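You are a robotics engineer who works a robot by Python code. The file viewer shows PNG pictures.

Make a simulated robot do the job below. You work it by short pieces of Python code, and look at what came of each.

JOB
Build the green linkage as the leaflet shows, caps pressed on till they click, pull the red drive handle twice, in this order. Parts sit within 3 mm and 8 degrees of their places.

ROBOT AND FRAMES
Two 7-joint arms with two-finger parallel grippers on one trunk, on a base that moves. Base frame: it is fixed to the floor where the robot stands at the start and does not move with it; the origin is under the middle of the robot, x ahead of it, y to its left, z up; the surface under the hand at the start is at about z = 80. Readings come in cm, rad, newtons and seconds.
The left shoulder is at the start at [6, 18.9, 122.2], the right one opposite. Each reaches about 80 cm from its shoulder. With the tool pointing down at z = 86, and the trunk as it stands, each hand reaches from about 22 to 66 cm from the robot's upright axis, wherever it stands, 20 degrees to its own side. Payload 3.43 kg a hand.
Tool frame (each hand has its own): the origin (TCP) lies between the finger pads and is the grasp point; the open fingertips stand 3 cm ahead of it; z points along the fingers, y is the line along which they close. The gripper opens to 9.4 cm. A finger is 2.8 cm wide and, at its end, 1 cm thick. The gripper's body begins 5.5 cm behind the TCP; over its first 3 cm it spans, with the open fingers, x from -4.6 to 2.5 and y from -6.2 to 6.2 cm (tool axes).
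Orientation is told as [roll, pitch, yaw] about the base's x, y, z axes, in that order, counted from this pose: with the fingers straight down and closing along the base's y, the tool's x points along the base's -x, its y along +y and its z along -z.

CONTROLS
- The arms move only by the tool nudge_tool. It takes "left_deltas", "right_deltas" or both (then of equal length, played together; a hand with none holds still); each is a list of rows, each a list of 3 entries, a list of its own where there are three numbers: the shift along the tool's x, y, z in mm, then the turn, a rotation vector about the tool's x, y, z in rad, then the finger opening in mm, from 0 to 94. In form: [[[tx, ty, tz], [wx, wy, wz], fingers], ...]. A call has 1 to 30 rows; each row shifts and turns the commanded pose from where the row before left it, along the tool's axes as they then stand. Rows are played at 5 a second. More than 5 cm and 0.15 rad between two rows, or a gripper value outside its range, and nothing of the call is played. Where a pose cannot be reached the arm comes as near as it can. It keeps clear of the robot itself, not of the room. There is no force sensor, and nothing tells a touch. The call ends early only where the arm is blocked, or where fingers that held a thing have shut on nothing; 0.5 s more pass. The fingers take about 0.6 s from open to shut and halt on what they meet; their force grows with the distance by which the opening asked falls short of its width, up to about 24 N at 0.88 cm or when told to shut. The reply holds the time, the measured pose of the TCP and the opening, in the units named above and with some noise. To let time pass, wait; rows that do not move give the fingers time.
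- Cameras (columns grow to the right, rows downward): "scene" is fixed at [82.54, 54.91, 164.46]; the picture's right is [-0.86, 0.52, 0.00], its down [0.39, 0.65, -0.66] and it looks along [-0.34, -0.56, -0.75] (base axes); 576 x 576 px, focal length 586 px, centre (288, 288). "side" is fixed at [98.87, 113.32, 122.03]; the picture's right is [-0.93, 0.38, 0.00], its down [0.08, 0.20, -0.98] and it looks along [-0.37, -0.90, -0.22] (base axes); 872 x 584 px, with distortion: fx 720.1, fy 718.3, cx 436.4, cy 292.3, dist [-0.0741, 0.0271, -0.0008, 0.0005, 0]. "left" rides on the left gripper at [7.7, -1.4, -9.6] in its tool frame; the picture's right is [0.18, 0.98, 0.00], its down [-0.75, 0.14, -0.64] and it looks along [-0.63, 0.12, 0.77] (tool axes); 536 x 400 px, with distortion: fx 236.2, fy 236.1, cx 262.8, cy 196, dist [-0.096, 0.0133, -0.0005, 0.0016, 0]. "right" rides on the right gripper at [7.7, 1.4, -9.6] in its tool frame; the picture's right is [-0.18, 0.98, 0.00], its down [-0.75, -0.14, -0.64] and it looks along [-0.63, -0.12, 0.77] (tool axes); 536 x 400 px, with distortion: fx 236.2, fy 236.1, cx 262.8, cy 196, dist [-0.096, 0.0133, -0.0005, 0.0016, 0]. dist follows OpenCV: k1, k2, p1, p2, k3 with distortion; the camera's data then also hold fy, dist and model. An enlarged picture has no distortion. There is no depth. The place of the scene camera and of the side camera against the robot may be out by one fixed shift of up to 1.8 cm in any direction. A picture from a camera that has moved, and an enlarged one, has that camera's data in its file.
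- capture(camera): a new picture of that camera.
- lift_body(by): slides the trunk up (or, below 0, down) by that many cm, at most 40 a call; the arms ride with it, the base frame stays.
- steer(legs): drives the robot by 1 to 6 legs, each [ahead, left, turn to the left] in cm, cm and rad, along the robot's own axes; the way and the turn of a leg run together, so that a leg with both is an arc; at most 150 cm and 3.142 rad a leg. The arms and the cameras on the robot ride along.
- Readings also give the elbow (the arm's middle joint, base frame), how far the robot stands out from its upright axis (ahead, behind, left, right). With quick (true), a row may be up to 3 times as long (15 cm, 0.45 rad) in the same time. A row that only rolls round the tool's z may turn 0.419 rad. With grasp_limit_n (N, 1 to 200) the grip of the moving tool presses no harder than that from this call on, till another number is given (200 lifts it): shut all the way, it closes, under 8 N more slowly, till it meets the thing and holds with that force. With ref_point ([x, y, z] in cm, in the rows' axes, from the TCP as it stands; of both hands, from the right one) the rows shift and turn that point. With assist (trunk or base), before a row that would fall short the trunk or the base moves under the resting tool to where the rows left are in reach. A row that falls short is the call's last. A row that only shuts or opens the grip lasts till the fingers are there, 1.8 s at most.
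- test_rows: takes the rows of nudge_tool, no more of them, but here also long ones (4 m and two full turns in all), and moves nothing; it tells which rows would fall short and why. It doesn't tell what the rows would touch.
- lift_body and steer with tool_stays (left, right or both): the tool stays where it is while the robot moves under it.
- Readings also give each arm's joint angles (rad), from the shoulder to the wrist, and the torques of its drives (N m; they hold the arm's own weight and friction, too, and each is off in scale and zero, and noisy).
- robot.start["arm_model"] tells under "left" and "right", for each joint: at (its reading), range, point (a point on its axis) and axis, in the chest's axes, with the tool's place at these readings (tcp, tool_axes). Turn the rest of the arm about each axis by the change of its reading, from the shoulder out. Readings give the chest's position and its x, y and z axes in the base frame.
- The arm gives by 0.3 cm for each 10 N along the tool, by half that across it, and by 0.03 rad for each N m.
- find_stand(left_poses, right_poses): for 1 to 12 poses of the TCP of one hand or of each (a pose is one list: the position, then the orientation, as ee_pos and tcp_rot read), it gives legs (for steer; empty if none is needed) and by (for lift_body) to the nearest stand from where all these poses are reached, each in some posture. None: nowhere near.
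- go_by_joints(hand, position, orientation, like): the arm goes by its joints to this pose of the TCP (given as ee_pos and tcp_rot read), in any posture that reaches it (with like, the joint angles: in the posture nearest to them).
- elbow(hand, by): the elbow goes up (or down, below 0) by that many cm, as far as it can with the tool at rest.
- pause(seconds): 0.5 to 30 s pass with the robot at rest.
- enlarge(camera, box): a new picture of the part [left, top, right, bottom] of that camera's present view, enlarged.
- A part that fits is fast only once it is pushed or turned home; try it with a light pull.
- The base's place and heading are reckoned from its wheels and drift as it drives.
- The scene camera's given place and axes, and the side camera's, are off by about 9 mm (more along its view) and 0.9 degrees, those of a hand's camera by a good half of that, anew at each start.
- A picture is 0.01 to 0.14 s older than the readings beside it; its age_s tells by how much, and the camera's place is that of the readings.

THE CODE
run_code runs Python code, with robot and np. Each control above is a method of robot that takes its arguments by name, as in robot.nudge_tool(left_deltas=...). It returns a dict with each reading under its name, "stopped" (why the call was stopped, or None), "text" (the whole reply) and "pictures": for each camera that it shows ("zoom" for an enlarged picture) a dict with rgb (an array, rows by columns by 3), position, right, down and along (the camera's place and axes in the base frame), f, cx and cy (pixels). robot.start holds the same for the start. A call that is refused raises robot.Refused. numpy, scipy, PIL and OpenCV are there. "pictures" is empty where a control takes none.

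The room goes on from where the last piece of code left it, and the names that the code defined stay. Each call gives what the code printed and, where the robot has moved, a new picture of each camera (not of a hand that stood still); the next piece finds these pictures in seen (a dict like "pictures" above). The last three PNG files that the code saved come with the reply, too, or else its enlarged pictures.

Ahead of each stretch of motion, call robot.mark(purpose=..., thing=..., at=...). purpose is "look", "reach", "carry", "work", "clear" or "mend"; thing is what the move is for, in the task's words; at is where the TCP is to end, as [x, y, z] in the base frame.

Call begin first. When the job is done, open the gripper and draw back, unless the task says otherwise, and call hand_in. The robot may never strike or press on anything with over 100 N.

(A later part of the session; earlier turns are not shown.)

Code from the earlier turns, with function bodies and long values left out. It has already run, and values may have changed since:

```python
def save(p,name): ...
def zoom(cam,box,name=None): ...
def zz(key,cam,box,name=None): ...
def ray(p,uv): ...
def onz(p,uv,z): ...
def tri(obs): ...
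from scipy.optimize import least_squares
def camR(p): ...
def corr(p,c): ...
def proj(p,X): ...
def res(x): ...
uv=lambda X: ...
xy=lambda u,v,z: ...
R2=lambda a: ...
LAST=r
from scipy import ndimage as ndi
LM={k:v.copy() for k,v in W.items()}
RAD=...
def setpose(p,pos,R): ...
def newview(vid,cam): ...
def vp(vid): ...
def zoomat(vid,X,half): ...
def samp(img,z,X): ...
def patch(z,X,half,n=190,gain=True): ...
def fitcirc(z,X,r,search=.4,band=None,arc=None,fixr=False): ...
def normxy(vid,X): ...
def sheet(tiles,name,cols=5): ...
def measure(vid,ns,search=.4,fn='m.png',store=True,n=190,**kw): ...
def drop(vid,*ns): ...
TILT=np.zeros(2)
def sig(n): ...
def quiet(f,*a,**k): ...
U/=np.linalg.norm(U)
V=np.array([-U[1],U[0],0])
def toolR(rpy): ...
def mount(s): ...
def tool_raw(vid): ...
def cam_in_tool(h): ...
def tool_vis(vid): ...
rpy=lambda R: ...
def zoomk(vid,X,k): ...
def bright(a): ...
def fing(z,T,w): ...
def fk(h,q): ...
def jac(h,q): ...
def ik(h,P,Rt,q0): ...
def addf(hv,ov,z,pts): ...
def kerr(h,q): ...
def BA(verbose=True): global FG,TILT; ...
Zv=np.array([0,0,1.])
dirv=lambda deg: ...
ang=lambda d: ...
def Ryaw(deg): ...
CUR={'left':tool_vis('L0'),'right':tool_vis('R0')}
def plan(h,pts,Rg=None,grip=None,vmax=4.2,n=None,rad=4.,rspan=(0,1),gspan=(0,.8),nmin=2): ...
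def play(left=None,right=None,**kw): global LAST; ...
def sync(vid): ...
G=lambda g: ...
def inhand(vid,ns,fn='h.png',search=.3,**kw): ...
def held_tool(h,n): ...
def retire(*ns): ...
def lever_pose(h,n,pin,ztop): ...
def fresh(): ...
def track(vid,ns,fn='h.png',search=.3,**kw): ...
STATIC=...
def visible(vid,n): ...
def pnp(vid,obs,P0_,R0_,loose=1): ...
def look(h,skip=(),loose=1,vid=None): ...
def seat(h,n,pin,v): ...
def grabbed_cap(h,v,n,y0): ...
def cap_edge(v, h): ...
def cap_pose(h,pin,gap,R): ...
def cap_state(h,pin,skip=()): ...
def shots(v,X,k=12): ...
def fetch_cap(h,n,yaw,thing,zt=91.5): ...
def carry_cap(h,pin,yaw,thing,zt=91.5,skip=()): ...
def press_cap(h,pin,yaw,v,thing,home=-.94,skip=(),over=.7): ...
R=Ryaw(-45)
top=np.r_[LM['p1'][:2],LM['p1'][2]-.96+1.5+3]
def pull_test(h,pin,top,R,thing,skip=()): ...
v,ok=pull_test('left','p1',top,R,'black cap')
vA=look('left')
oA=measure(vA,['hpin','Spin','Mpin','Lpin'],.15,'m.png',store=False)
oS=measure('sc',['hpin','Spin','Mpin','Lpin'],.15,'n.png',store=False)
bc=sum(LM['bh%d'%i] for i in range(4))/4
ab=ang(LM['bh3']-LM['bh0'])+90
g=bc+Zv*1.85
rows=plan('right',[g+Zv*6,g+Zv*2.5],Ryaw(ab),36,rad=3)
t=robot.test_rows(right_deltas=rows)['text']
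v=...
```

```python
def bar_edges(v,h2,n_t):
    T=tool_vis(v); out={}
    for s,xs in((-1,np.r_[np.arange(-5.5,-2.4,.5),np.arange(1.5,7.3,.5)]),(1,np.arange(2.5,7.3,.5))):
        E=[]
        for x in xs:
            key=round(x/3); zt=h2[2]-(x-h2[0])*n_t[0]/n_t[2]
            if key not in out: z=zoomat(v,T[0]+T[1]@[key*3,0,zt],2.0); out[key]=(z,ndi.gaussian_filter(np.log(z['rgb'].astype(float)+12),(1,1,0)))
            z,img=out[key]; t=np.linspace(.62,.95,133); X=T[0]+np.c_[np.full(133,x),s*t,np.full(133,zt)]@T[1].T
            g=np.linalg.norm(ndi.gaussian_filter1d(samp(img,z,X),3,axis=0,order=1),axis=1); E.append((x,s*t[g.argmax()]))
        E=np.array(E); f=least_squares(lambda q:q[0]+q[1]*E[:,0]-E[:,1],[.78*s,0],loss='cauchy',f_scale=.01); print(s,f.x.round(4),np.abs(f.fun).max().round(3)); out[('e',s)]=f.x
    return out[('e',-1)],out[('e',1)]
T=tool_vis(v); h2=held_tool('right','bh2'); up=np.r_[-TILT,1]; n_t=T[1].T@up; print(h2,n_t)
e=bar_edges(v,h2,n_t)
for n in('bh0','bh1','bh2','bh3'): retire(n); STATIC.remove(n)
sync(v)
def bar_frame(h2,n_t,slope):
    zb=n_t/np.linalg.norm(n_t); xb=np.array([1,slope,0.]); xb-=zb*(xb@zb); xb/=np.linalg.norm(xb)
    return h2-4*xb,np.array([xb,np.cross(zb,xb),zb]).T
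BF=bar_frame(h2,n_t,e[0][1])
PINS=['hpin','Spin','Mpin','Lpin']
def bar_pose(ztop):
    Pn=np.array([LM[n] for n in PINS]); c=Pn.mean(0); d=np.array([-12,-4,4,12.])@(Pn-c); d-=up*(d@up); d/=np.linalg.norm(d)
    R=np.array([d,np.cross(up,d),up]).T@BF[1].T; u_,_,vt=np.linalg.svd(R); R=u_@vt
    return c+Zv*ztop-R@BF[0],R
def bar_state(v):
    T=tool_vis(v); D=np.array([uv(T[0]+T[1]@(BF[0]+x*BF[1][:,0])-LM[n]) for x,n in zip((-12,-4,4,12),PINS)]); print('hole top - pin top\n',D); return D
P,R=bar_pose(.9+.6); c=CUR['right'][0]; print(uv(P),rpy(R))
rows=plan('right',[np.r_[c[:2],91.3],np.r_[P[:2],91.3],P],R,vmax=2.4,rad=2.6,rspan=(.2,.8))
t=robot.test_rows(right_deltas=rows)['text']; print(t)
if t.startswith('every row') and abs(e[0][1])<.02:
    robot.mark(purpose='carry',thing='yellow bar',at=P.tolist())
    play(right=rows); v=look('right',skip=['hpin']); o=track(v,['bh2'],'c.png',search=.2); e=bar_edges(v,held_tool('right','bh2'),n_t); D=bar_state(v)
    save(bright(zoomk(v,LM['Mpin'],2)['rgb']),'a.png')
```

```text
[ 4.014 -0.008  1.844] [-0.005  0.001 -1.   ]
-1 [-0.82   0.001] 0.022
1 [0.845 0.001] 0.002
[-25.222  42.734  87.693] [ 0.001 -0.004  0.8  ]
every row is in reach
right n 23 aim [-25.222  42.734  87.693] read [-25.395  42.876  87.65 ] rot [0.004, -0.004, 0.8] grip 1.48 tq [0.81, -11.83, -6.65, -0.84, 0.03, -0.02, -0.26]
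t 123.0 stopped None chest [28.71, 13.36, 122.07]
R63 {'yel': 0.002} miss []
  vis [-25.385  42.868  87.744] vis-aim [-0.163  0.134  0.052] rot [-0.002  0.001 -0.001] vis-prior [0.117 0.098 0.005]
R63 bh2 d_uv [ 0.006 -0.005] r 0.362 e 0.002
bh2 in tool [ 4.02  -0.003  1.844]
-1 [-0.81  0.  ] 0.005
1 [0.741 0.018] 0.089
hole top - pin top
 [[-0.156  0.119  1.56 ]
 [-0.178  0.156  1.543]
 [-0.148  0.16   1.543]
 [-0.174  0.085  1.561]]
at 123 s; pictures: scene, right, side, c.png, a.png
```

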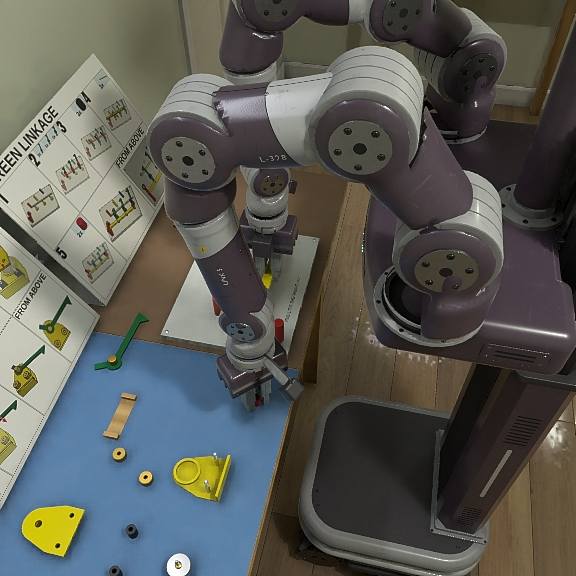

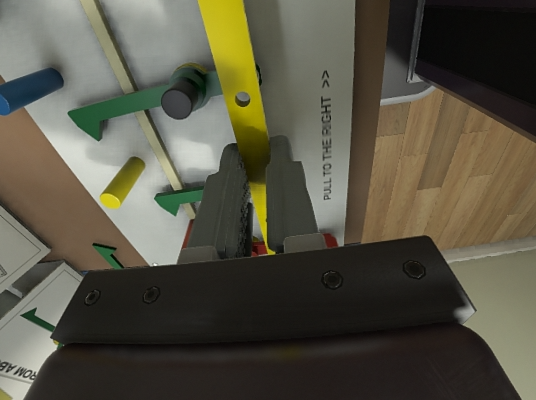

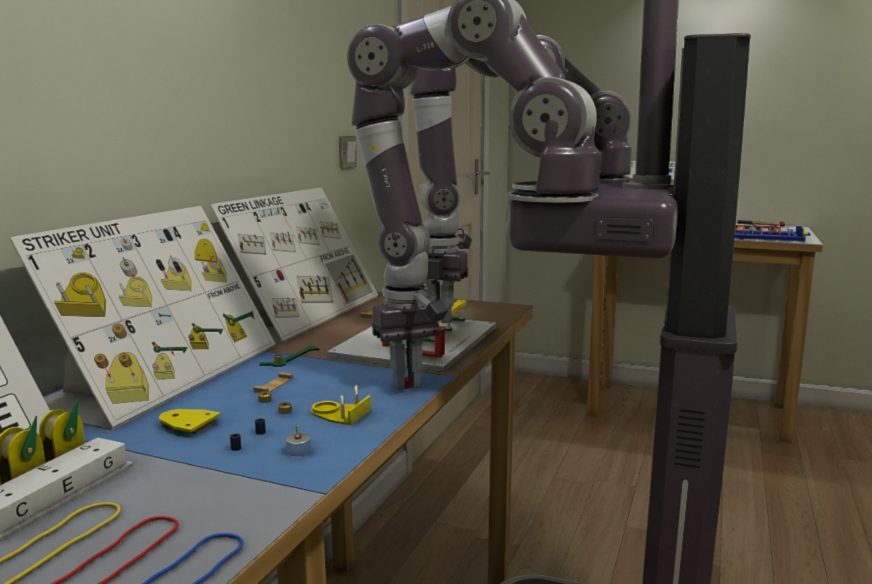

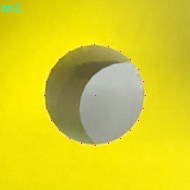

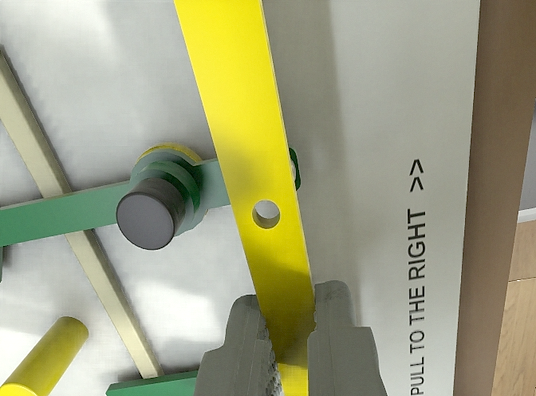

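```python
for i in '123': LM['k'+i]=LM['p'+i]+Zv*.52; RAD['k'+i]=.775; STATIC.append('k'+i)
v=look('right',skip=['hpin']); D=bar_state(v)
def line_on(v,us,v0,z0,w=.3):
    E=[];cache={}
    for u in us:
        key=round(u/3)
        if key not in cache:
            z=zoomat(v,xy(key*3,v0,z0),2.2)
            if z is None: continue
            cache[key]=(z,ndi.gaussian_filter(np.log(z['rgb'].astype(float)+12),(1,1,0)))
        z,img=cache[key]; t=np.linspace(-w,w,121); X=xy(u,v0,z0)+t[:,None]*V
        g=np.linalg.norm(ndi.gaussian_filter1d(samp(img,z,X),3,axis=0,order=1),axis=1); E.append((u,v0+t[g.argmax()]))
    E=np.array(E); f=least_squares(lambda q:q[0]+q[1]*(E[:,0]+25)-E[:,1],[v0,0],loss='cauchy',f_scale=.01); print('line',f.x[0].round(3),'slope %.4f'%f.x[1],np.median(np.abs(f.fun)).round(4))
print(uv(LM['scA']),uv(LM['scD']),'slope %.4f'%np.radians(ang(LM['scA']-LM['scD'])),'pins %.4f'%np.radians(ang(LM['p3']-LM['hpiv'])))
line_on(v,np.arange(-31,-18,.5),uv(LM['scA'])[1]-1.0,81.15)
T=tool_vis(v); print('bar slope %.4f'%np.radians(ang(T[1]@BF[1][:,0])))
save(bright(zoomk('sd',LM['Lpin'],12)['rgb']),'b.png')
```

```text
R64 {'yel': 0.003, 'k2': 0.005} miss []
  vis [-25.345  42.852  87.76 ] vis-aim [-0.123  0.118  0.067] rot [-0.002  0.001  0.001] vis-prior [0.159 0.098 0.022]
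hole top - pin top
 [[-0.116  0.076  1.574]
 [-0.138  0.132  1.558]
 [-0.108  0.154  1.559]
 [-0.134  0.097  1.578]]
[-11.114  37.248  81.345] [-39.316  37.23   81.322] slope 0.0006 pins 0.0004
line 36.372 slope 0.0010 0.0015
bar slope 0.0029
at 123 s; pictures: b.png
```

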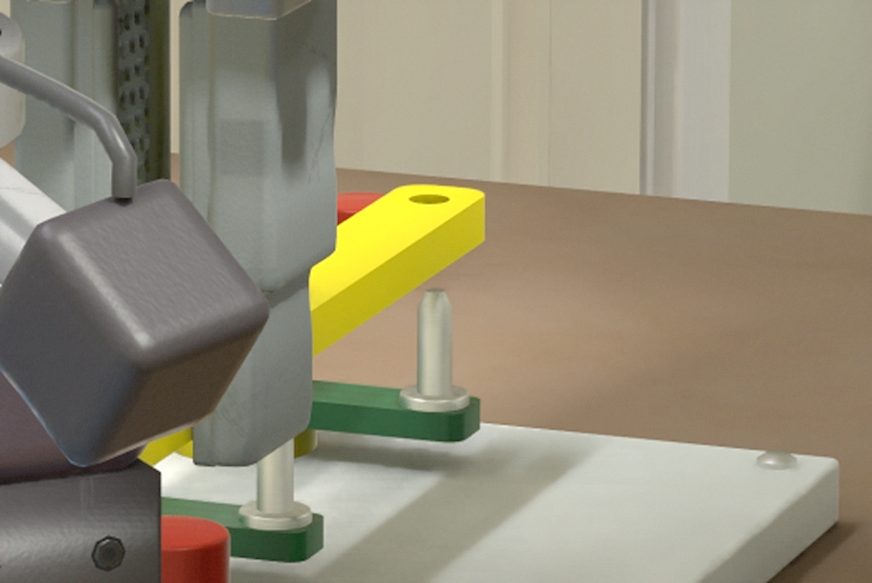

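```python
sync(v)
P,R=bar_pose(.8+.2)
robot.mark(purpose='carry',thing='yellow bar',at=bar_pose(-1.0)[0].tolist())
play(right=plan('right',[P],R,n=3)); v=look('right',skip=['hpin']); D=bar_state(v)
if np.linalg.norm(D[:,:2],axis=1).max()<.12:
    play(right=plan('right',[CUR['right'][0]-Zv*.75],n=4)); v=look('right',skip=['hpin']); D=bar_state(v); o=track(v,['bh2'],'c.png',search=.1)
save(bright(zoomk(v,LM['Mpin'],2)['rgb']),'a.png'); save(bright(zoomk('sd',LM['Lpin'],12)['rgb']),'b.png')
```

```text
right n 3 aim [-25.222  42.734  87.193] read [-25.243  42.62   87.07 ] rot [0.004, -0.004, 0.8] grip 1.48 tq [0.49, -12.85, -6.75, -0.88, 0.05, 0.02, -0.28]
t 123.8 stopped None chest [28.71, 13.36, 122.07]
R65 {'yel': 0.004, 'k2': 0.004} miss []
  vis [-25.136  42.667  87.112] vis-aim [ 0.086 -0.067 -0.08 ] rot [-0.     0.002  0.001] vis-prior [0.007 0.055 0.063]
hole top - pin top
 [[ 0.091 -0.111  0.942]
 [ 0.069 -0.053  0.915]
 [ 0.099 -0.027  0.906]
 [ 0.072 -0.081  0.915]]
at 124 s; pictures: scene, right, side, a.png, b.png
```

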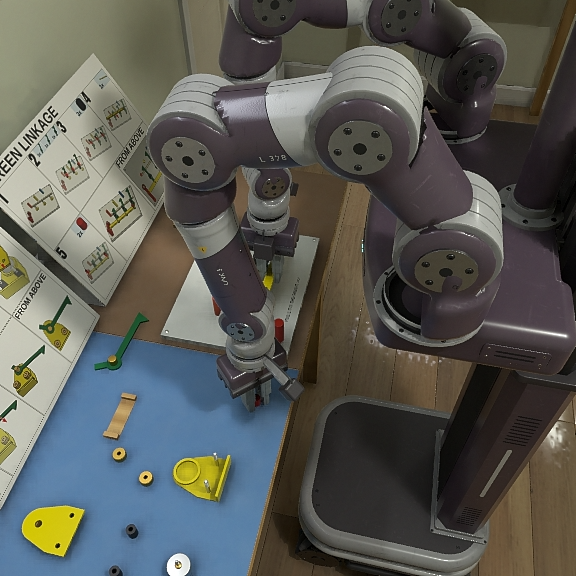

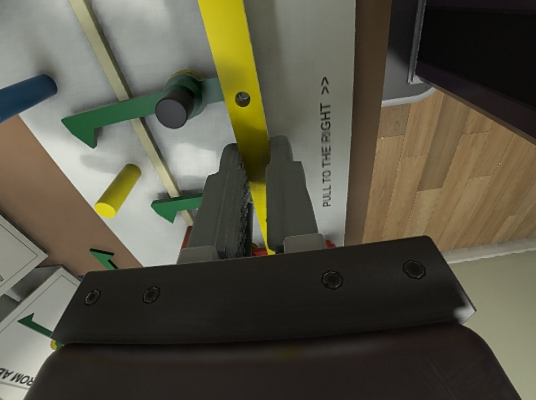

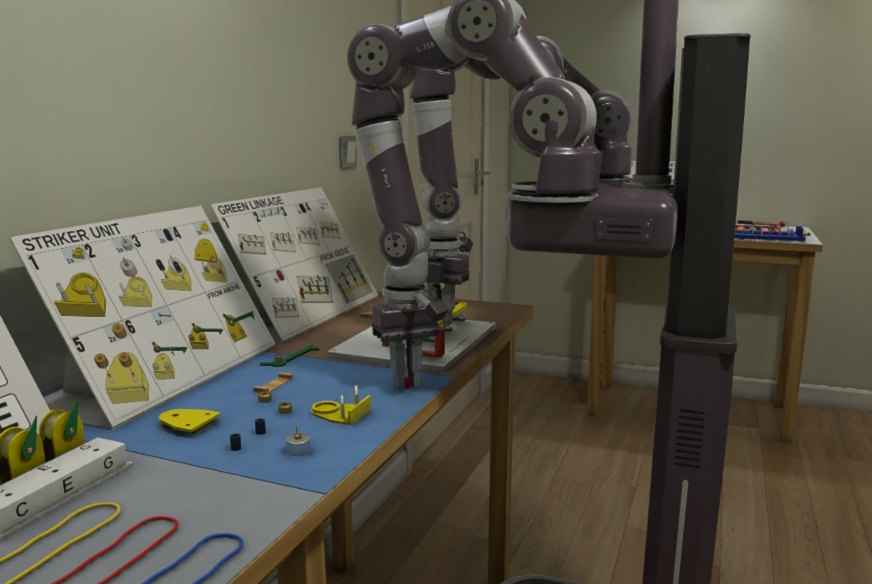

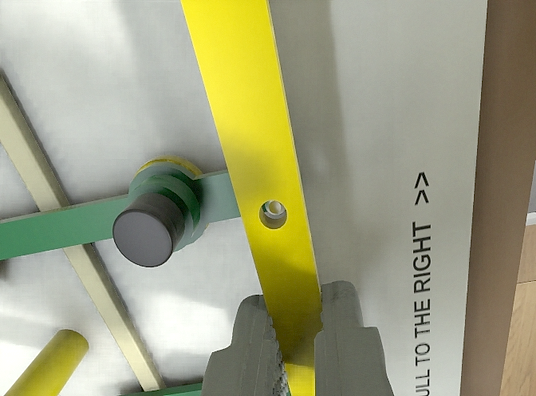

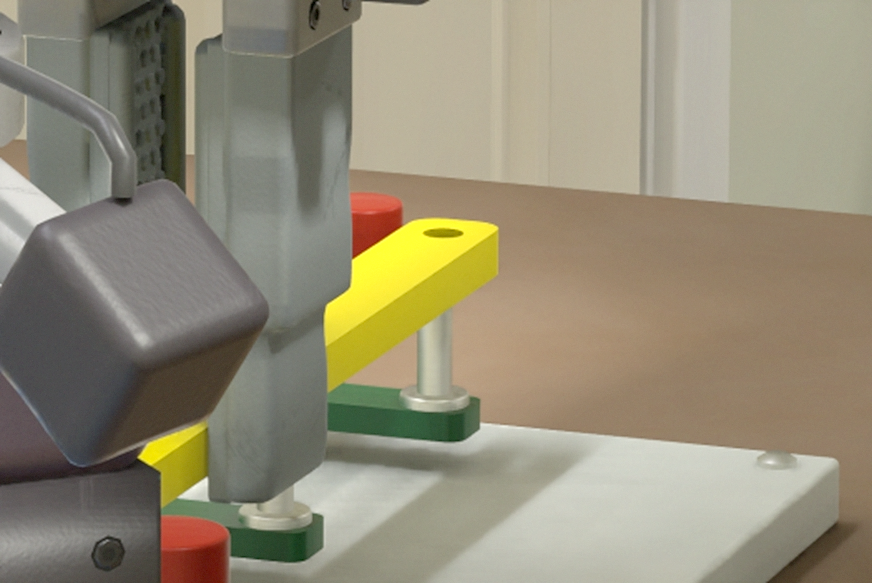

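```python
c=CUR['right'][0]+xy(-.04,.05,0)
rows=plan('right',[c-Zv*.02],n=1); CURs=CUR['right']; CUR['right']=(c-Zv*.02,CURs[1]); rows+=plan('right',[c-Zv*.72],n=4); CUR['right']=CURs
play(right=rows); v=look('right',skip=['hpin']); D=bar_state(v); o=track(v,['bh2'],'c.png',search=.1)
save(bright(zoomk(v,LM['Mpin'],2)['rgb']),'a.png'); save(bright(zoomk('sd',LM['Lpin'],12)['rgb']),'b.png')
```

```text
right n 5 aim [-25.262  42.784  86.473] read [-25.228  42.648  86.38 ] rot [0.004, -0.003, 0.8] grip 1.48 tq [0.03, -12.55, -6.58, -1.01, -0.06, 0.1, -0.2]
t 125.1 stopped None chest [28.72, 13.36, 122.07]
R66 {'yel': 0.002, 'k2': 0.003} miss []
  vis [-25.196  42.725  86.417] vis-aim [ 0.066 -0.058 -0.056] rot [-0.002 -0.002  0.002] vis-prior [ 0.125  0.047 -0.074]
hole top - pin top
 [[ 0.038 -0.061  0.203]
 [ 0.016  0.001  0.205]
 [ 0.046  0.03   0.225]
 [ 0.019 -0.021  0.262]]
R66 bh2 d_uv [-0.004  0.001] r 0.356 e 0.001
bh2 in tool [ 4.016 -0.003  1.844]
at 125 s; pictures: scene, right, side, c.png, a.png, b.png
```

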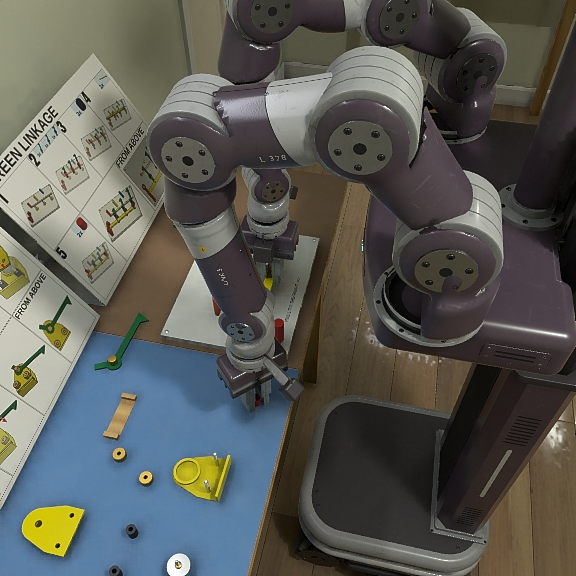

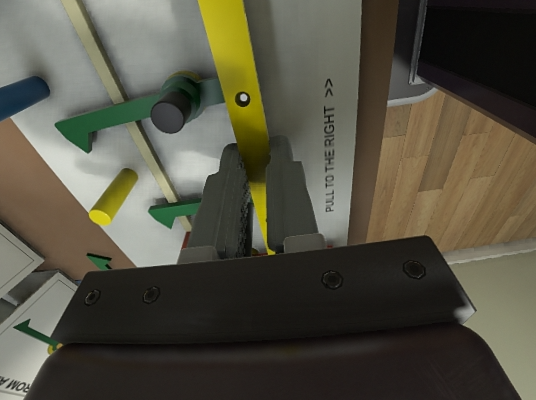

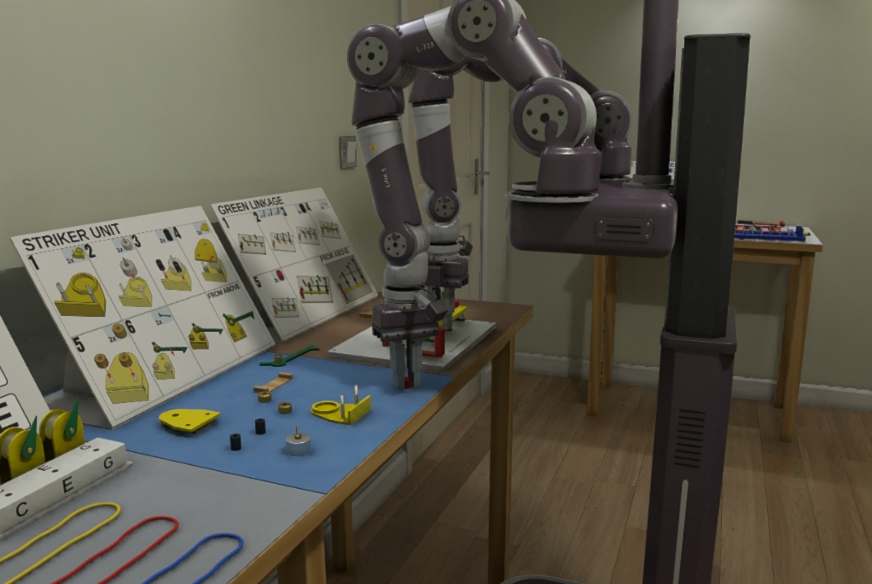

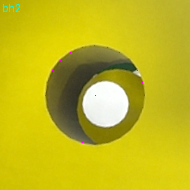

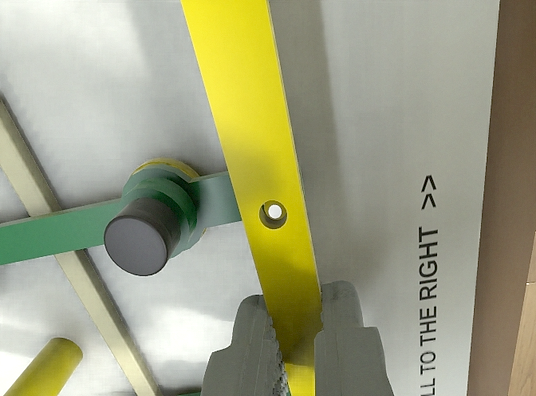

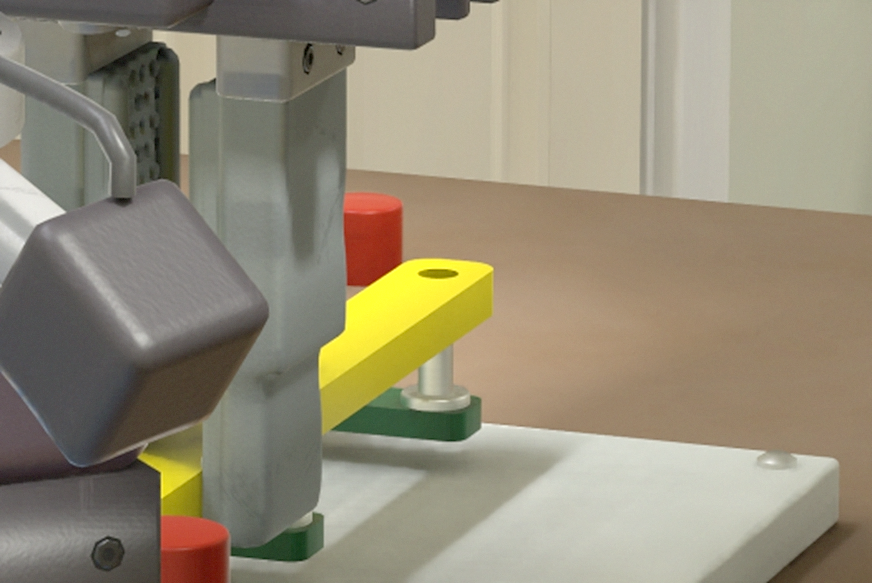

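```python
play(right=plan('right',[CUR['right'][0]-Zv*1.22],n=4)); v=look('right',skip=['hpin']); D=bar_state(v)
if D[:,2].max()<-.85:
    robot.mark(purpose='clear',thing='yellow bar',at=CUR['right'][0].tolist())
    play(right=G(30)); v=look('right',skip=['hpin'])
save(bright(zoomk(v,LM['Mpin'],2)['rgb']),'a.png'); save(bright(zoomk('sd',LM['Lpin'],12)['rgb']),'b.png')
```

```text
right n 4 aim [-25.262  42.784  85.253] read [-25.227  42.747  85.19 ] rot [0.001, -0.007, 0.8] grip 1.48 tq [1.16, -11.63, -6.19, -0.51, 0.02, 0.46, -0.25]
t 126.9 stopped None chest [28.73, 13.39, 122.07]
R67 {'yel': 0.003, 'k2': 0.003} miss []
  vis [-25.156  42.743  85.134] vis-aim [ 0.107 -0.041 -0.119] rot [-0.001  0.002  0.001] vis-prior [ 0.154  0.156 -0.089]
hole top - pin top
 [[ 0.07  -0.035 -1.031]
 [ 0.048  0.023 -1.061]
 [ 0.078  0.049 -1.074]
 [ 0.052 -0.006 -1.069]]
right n 1 aim [-25.262  42.784  85.253] read [-25.179  42.654  85.09 ] rot [0.002, 0.001, 0.803] grip 3.0 tq [-0.07, -12.03, -6.91, -1.29, 0.03, 0.1, -0.26]
t 127.5 stopped None chest [28.7, 13.35, 122.07]
R68 {'yel': 0.005, 'k2': 0.006} miss []
  vis [-25.055  42.604  85.195] vis-aim [ 0.207 -0.18  -0.057] rot [-0.001 -0.005 -0.   ] vis-prior [ 0.186  0.138 -0.078]
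at 128 s; pictures: scene, right, side, a.png, b.png
```

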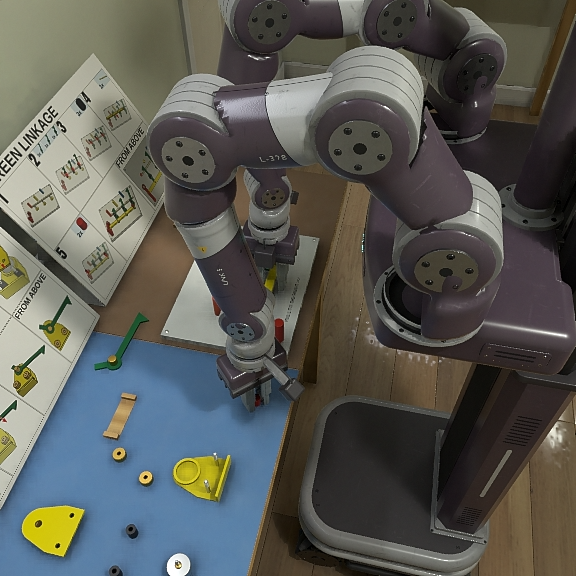

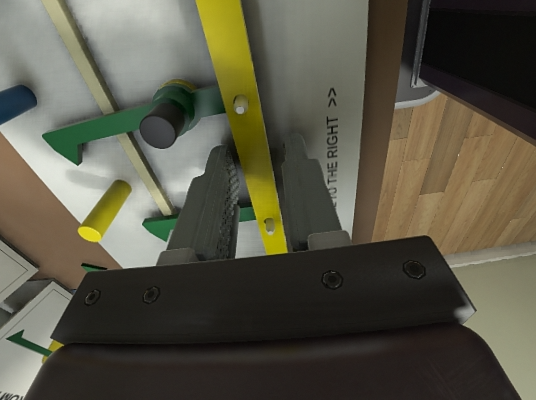

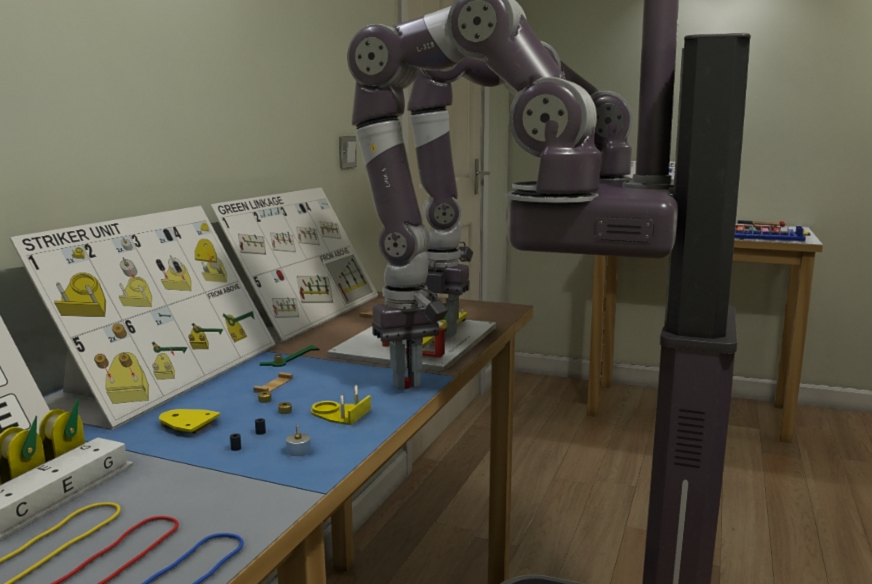

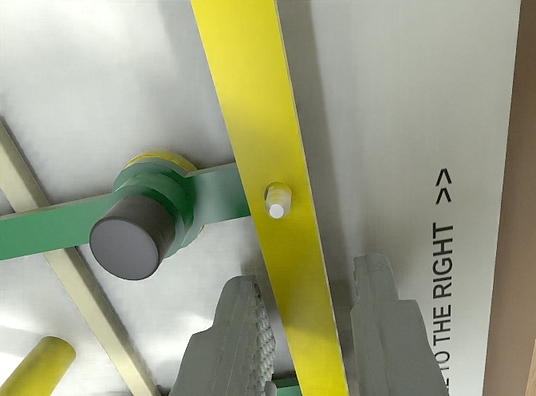

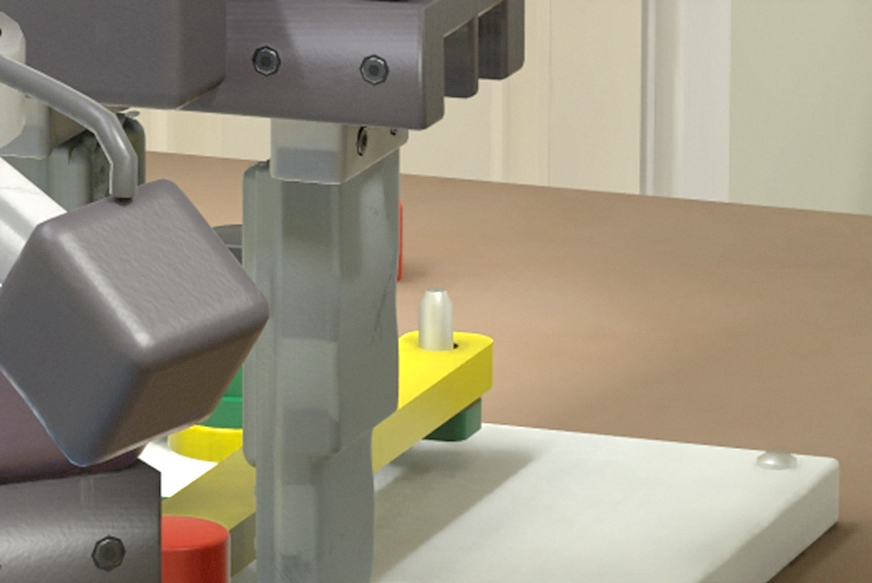

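```python
o=measure(v,['Mpin','Spin'],.15,'/tmp/x.jpg',store=False)
sync(v)
def fetch_cap(h,n,yaw,thing,zt=91.5,gz=1.88):
    c=CUR[h][0]; P=LM[n]+Zv*4.3; g=LM[n]+Zv*gz
    rows=plan(h,[np.r_[c[:2],zt],np.r_[P[:2],zt],P],Ryaw(yaw),30,rad=3,rspan=(.12,.95),gspan=(.1,.5))
    t=robot.test_rows(**{h+'_deltas':rows})['text']
    if not t.startswith('every row'): print(t); return None
    robot.mark(purpose='reach',thing=thing,at=g.tolist())
    play(**{h:rows}); v=look(h); sync(v)
    play(**{h:plan(h,[g],Ryaw(yaw),n=4)+G(0)},grasp_limit_n=200)
    v=look(h,skip=[n]); grabbed_cap(h,v,n,0.); cap_edge(v,h)
    save(bright(zoomk(v,LM[n],4)['rgb']),'c.png')
    return v
for n in('hpin','knob'): STATIC.remove(n)
vR=fetch_cap('right','rc1',0,'red cap',zt=91.5,gz=2.02)
v=look('left'); sync(v)
v=carry_cap('left','hpin',0,'red cap',zt=91.5)
```

```text
R68 Mpin d_uv [ 0.066 -0.029] r 0.169 e 0.001
R68 Spin d_uv [ 0.011 -0.041] r 0.177 e 0.002
right hand would fall short: row 11 (row 11: the arm can't take that pose from this posture; short by 1.0 cm and 0.052 rad; another posture of the arm reaches the last pose; with assist the robot looks for a place from which the rows are in reach)
L69 {'nut1': 0.002, 'scD': 0.002} miss []
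  vis [-48.88   39.482  83.228] vis-aim [-0.052 -0.005 -0.036] rot [0.    0.    0.001] vis-prior [-0.085 -0.05   0.015]
left n 10 aim [-37.223  42.71   88.071] read [-37.242  42.757  87.99 ] rot [0.004, 0.002, -0.769] grip 1.49 tq [-0.49, -11.2, -5.14, -0.41, 0.05, 0.18, 0.12]
t 130.4 stopped None chest [28.67, 13.33, 122.07]
L70 {'nut2': 0.002, 'scD': 0.017, 'k1': 0.005} miss ['scB', 'k2']
  vis [-37.103  42.719  87.934] vis-aim [ 0.12   0.009 -0.138] rot [-0.001  0.004  0.002] vis-prior [ 0.107  0.022 -0.241]
cap bottom - pin top [0.106 0.006 0.362]
far rim beyond model by [-0.01  -0.009 -0.004 -0.006]
at 130 s; pictures: scene, left, side, a.png, b.png
```

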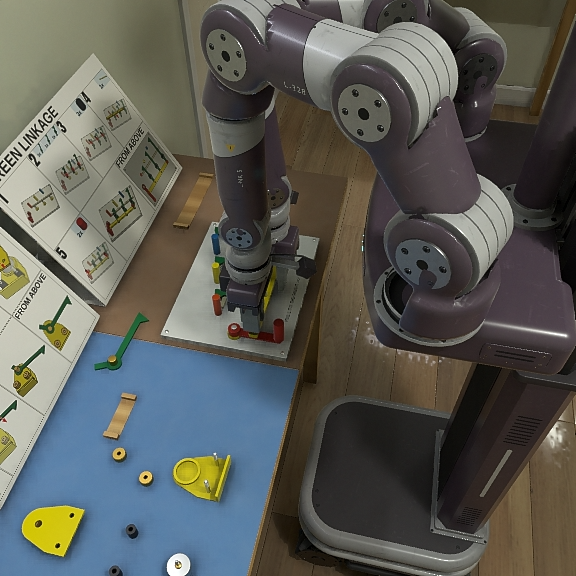

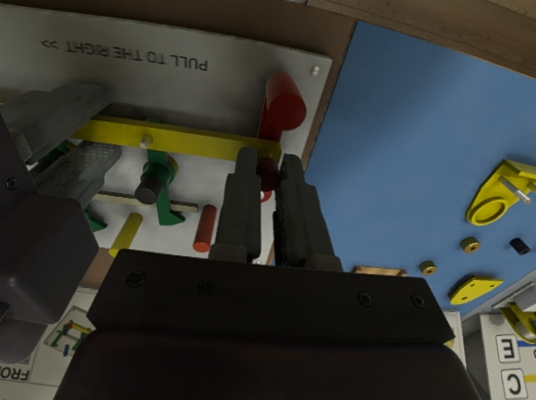

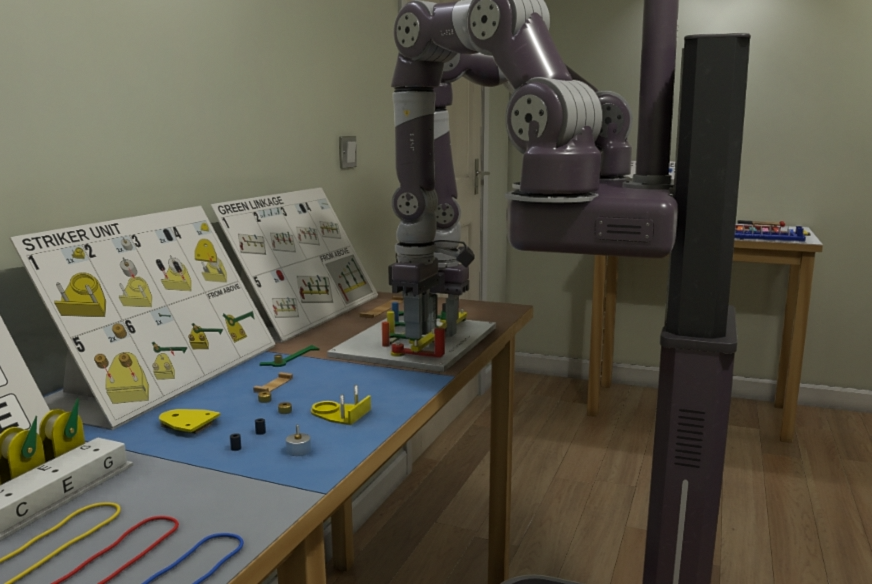

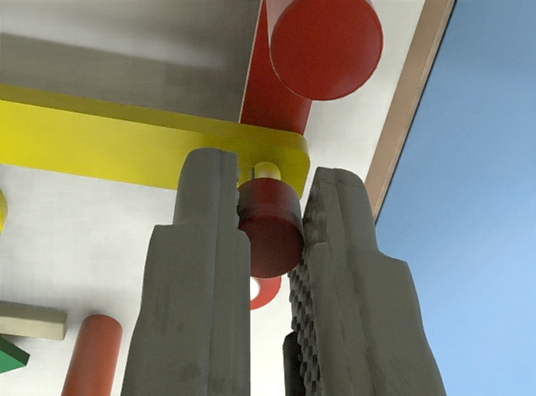

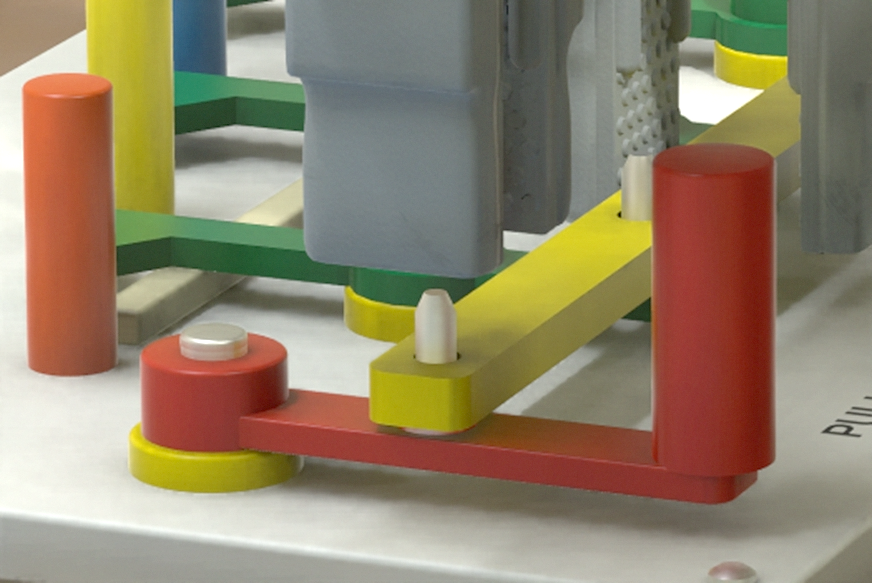

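```python
print(LAST['text'])
c=CUR['right'][0]; P=LM['rc1']+Zv*4.3
for yaw,rs,n in((0,(.12,.95),20),(0,(.3,1),None),(20,(.2,.95),None),(45,(.2,.95),None),(60,(.2,.95),None),(90,(.2,.95),None)):
    rows=plan('right',[np.r_[c[:2],91.5]+U*.8,np.r_[P[:2],90],P],Ryaw(yaw),30,rad=3,rspan=rs,n=n)
    print(yaw,len(rows),robot.test_rows(right_deltas=rows)['text'])
```

```text
time_s: 130.4
left_ee_pos: [56.61, -3.22, 87.99]
left_tcp_rot: [0.004, 0.002, -0.769]
left_gripper_width: 1.49
left_joint angles: [-0.422, 0.565, 0.78, 1.798, 0.457, -0.002, -0.038]
left_joint torques: [-0.49, -11.2, -5.14, -0.41, 0.05, 0.18, 0.12]
left_elbow: [54.96, -0.12, 135.67]
right_ee_pos: [48.12, -11.8, 85.09]
right_tcp_rot: [0.002, 0.001, 0.803]
right_gripper_width: 3.0
right_joint angles: [-0.51, 0.967, 0.276, 2.025, 0.007, -0.126, -1.065]
right_joint torques: [0.39, -12.57, -6.74, -1.06, 0.01, 0.04, -0.22]
right_elbow: [47.75, -11.88, 132.71]
left joints allow a turn about the tool's z of: [4.363, -0.873]
trunk travel left (down, up): [-79.3, 19.7]
robot x, y, heading: [28.52, 13.42, -0.771]
stands out: [39.7, 26.3, 27.6, 27.8]
chest position: [28.67, 13.33, 122.07]
chest axes: [[0.7206, -0.6933, -0.0015], [0.6933, 0.7206, -0.0002], [0.0012, -0.0009, 1.0]]
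0 20 right hand would fall short: row 13, 14, 15 (row 13: the arm can't take that pose from this posture; short by 0.7 cm and 0.035 rad; another posture of the arm reaches the last pose; with assist the robot looks for a place from which the rows are in reach)
0 22 right hand would fall short: row 15 (row 15: the arm can't take that pose from this posture; short by 2.3 cm and 0.14 rad; another posture of the arm reaches the last pose; with assist the robot looks for a place from which the rows are in reach)
20 16 right hand would fall short: row 11, 12, 13 (row 11: the arm can't take that pose from this posture; short by 2.7 cm and 0.122 rad; another posture of the arm reaches the last pose; with assist the robot looks for a place from which the rows are in reach)
45 13 right hand would fall short: row 9, 10 (row 9: the arm can't take that pose from this posture; short by 2.7 cm and 0.07 rad; another posture of the arm reaches the last pose; with assist the robot looks for a place from which the rows are in reach)
60 13 right hand would fall short: row 9, 10 (row 9: the arm can't take that pose from this posture; short by 2.7 cm and 0.052 rad; another posture of the arm reaches the last pose; with assist the robot looks for a place from which the rows are in reach)
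90 13 right hand would fall short: row 9, 10 (row 9: the arm can't take that pose from this posture; short by 2.7 cm and 0.0 rad; another posture of the arm reaches the last pose; with assist the robot looks for a place from which the rows are in reach)
at 130 s; pictures: scene, side
```

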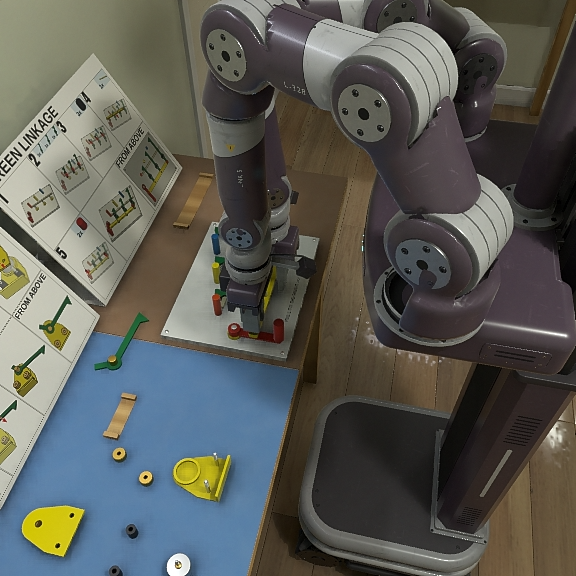

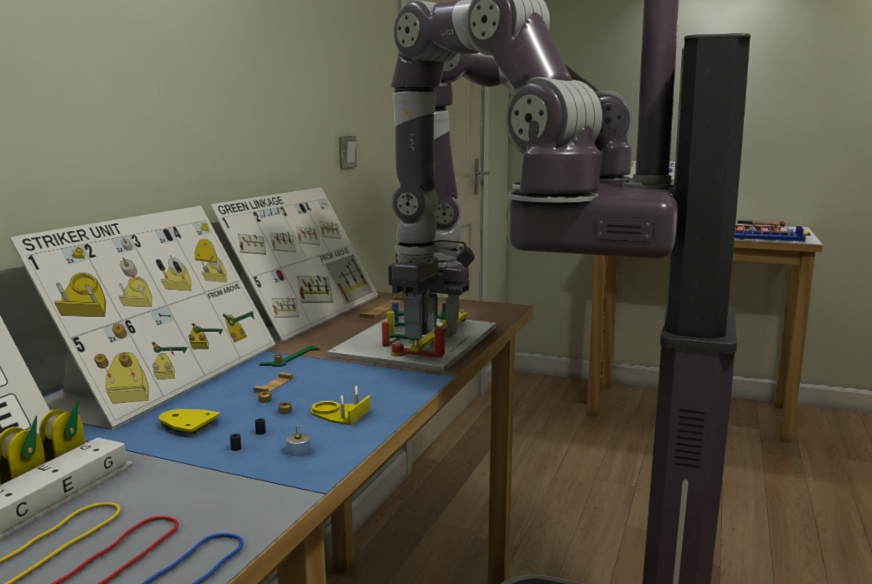

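```python
good=[]
for zt,z2,dv,vm in((90.5,90.5,0,4.2),(91,91,0,3.4),(92.5,92.5,0,4.2),(94,92,0,4.2),(91.5,90,4,4.2),(92,92,3,4.2),(90.5,88,-3,4.2),(96,93,0,4.2)):
    a=np.r_[c[:2],zt]+U*.8; b=np.r_[P[:2],z2]
    pts=[a,b,P] if dv==0 else [a,(a+b)/2+V*dv,b,P]
    rows=plan('right',pts,Ryaw(0),30,rad=3,rspan=(.15,1),vmax=vm)
    t=robot.test_rows(right_deltas=rows)['text']; print(zt,z2,dv,len(rows),t[:150])
    if t.startswith('every'): good.append(rows)
```

```text
90.5 90.5 0 18 right hand would fall short: row 12 (row 12: the arm can't take that pose from this posture; short by 2.1 cm and 0.105 rad; another posture of the arm
91 91 0 18 every row is in reach
92.5 92.5 0 18 right hand would fall short: row 11, 12, 13 (row 11: the arm can't take that pose from this posture; short by 2.9 cm and 0.14 rad; another posture of 
94 92 0 18 every row is in reach
91.5 90 4 18 every row is in reach
92 92 3 18 every row is in reach
90.5 88 -3 18 every row is in reach
96 93 0 18 every row is in reach
at 130 s; pictures: scene, side
```

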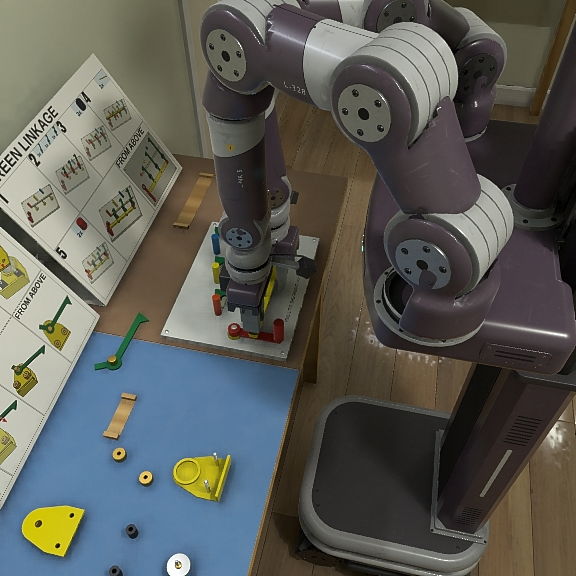

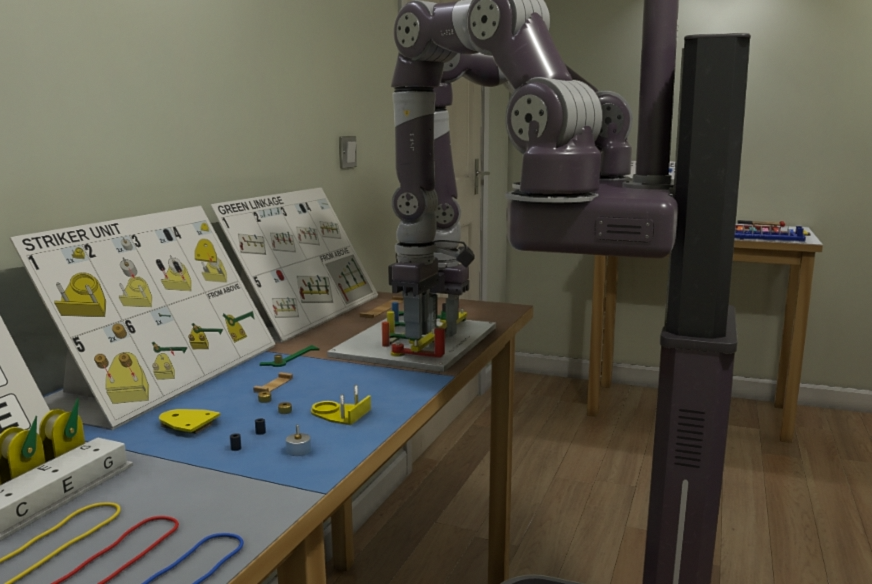

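```python
def okrows(h,rows):
    t=robot.test_rows(**{h+'_deltas':rows})['text']
    if not t.startswith('every row'): raise RuntimeError(t)
    return rows
a=np.r_[c[:2],91.5]+U*.8; b=np.r_[P[:2],90]; g=LM['rc1']+Zv*2.02
rows=okrows('right',plan('right',[a,(a+b)/2+V*4,b,P],Ryaw(0),30,rad=3,rspan=(.15,1)))
robot.mark(purpose='reach',thing='red cap',at=g.tolist())
r=play(right=rows); assert not r['stopped']
v=look('right'); sync(v)
play(right=okrows('right',plan('right',[g],Ryaw(0),n=4))+G(0),grasp_limit_n=200)
v=look('right',skip=['rc1']); grabbed_cap('right',v,'rc1',0.); cap_edge(v,'right'); save(bright(zoomk(v,LM['rc1'],4)['rgb']),'c.png')
print(LAST['right_joint angles'],LAST['left_joint angles'])
v,d=cap_state('left','hpin')
o=measure(v,['knob','Spin','ora','yel'],.15,'a.png',store=False)
save(bright(zoomk('sd',LM['hpin'],12)['rgb']),'b.png')
```

```text
right n 18 aim [ 3.276 50.185 85.81 ] read [ 3.038 50.412 85.66 ] rot [0.007, 0.001, -0.769] grip 3.0 tq [0.43, -13.95, -7.84, -1.92, 0.05, 0.01, -0.24]
t 135.1 stopped None chest [28.61, 13.29, 122.11]
R71 {'rc1': 0.002, 'scB': 0.004} miss []
  vis [ 3.135 50.309 85.706] vis-aim [-0.141  0.124 -0.103] rot [-0.001  0.007  0.   ] vis-prior [ 0.041 -0.045  0.047]
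right n 5 aim [ 3.276 50.185 83.53 ] read [ 3.257 50.388 83.39 ] rot [0.004, -0.005, -0.771] grip 1.52 tq [0.16, -13.99, -7.89, -1.93, 0.04, -0.02, -0.22]
t 136.7 stopped None chest [28.61, 13.29, 122.11]
R72 {} miss []
  vis [ 3.255 50.372 83.513] vis-aim [-0.02   0.187 -0.016] rot [0.005 0.004 0.001] vis-prior [0. 0. 0.]
cap in tool before closing [ 0.197 -0.028  2.003]
far rim beyond model by [0.205 0.206 0.206 0.209]
[0.407, 1.079, 0.211, 1.772, 0.061, 0.075, -0.463] [-0.422, 0.56, 0.787, 1.796, 0.456, -0.002, -0.038]
L73 {'nut2': 0.004, 'scB': 0.003, 'scD': 0.025, 'k1': 0.091, 'k2': 0.012} miss []
  vis [-37.027  42.713  88.08 ] vis-aim [0.196 0.003 0.009] rot [0.001 0.001 0.002] vis-prior [ 0.099  0.039 -0.067]
cap bottom - pin top [0.192 0.006 0.509]
far rim beyond model by [ 0.005 -0.009 -0.004 -0.006]
L73 knob d_uv [-0.001 -0.035] r 0.891 e 0.002
L73 Spin d_uv [-0.033 -0.036] r 0.171 e 0.002
L73 ora d_uv [-0.003 -0.038] r 0.670 e 0.009
L73 yel d_uv [-0.041 -0.022] r 0.697 e 0.005
at 137 s; pictures: scene, right, side, c.png, a.png, b.png
```

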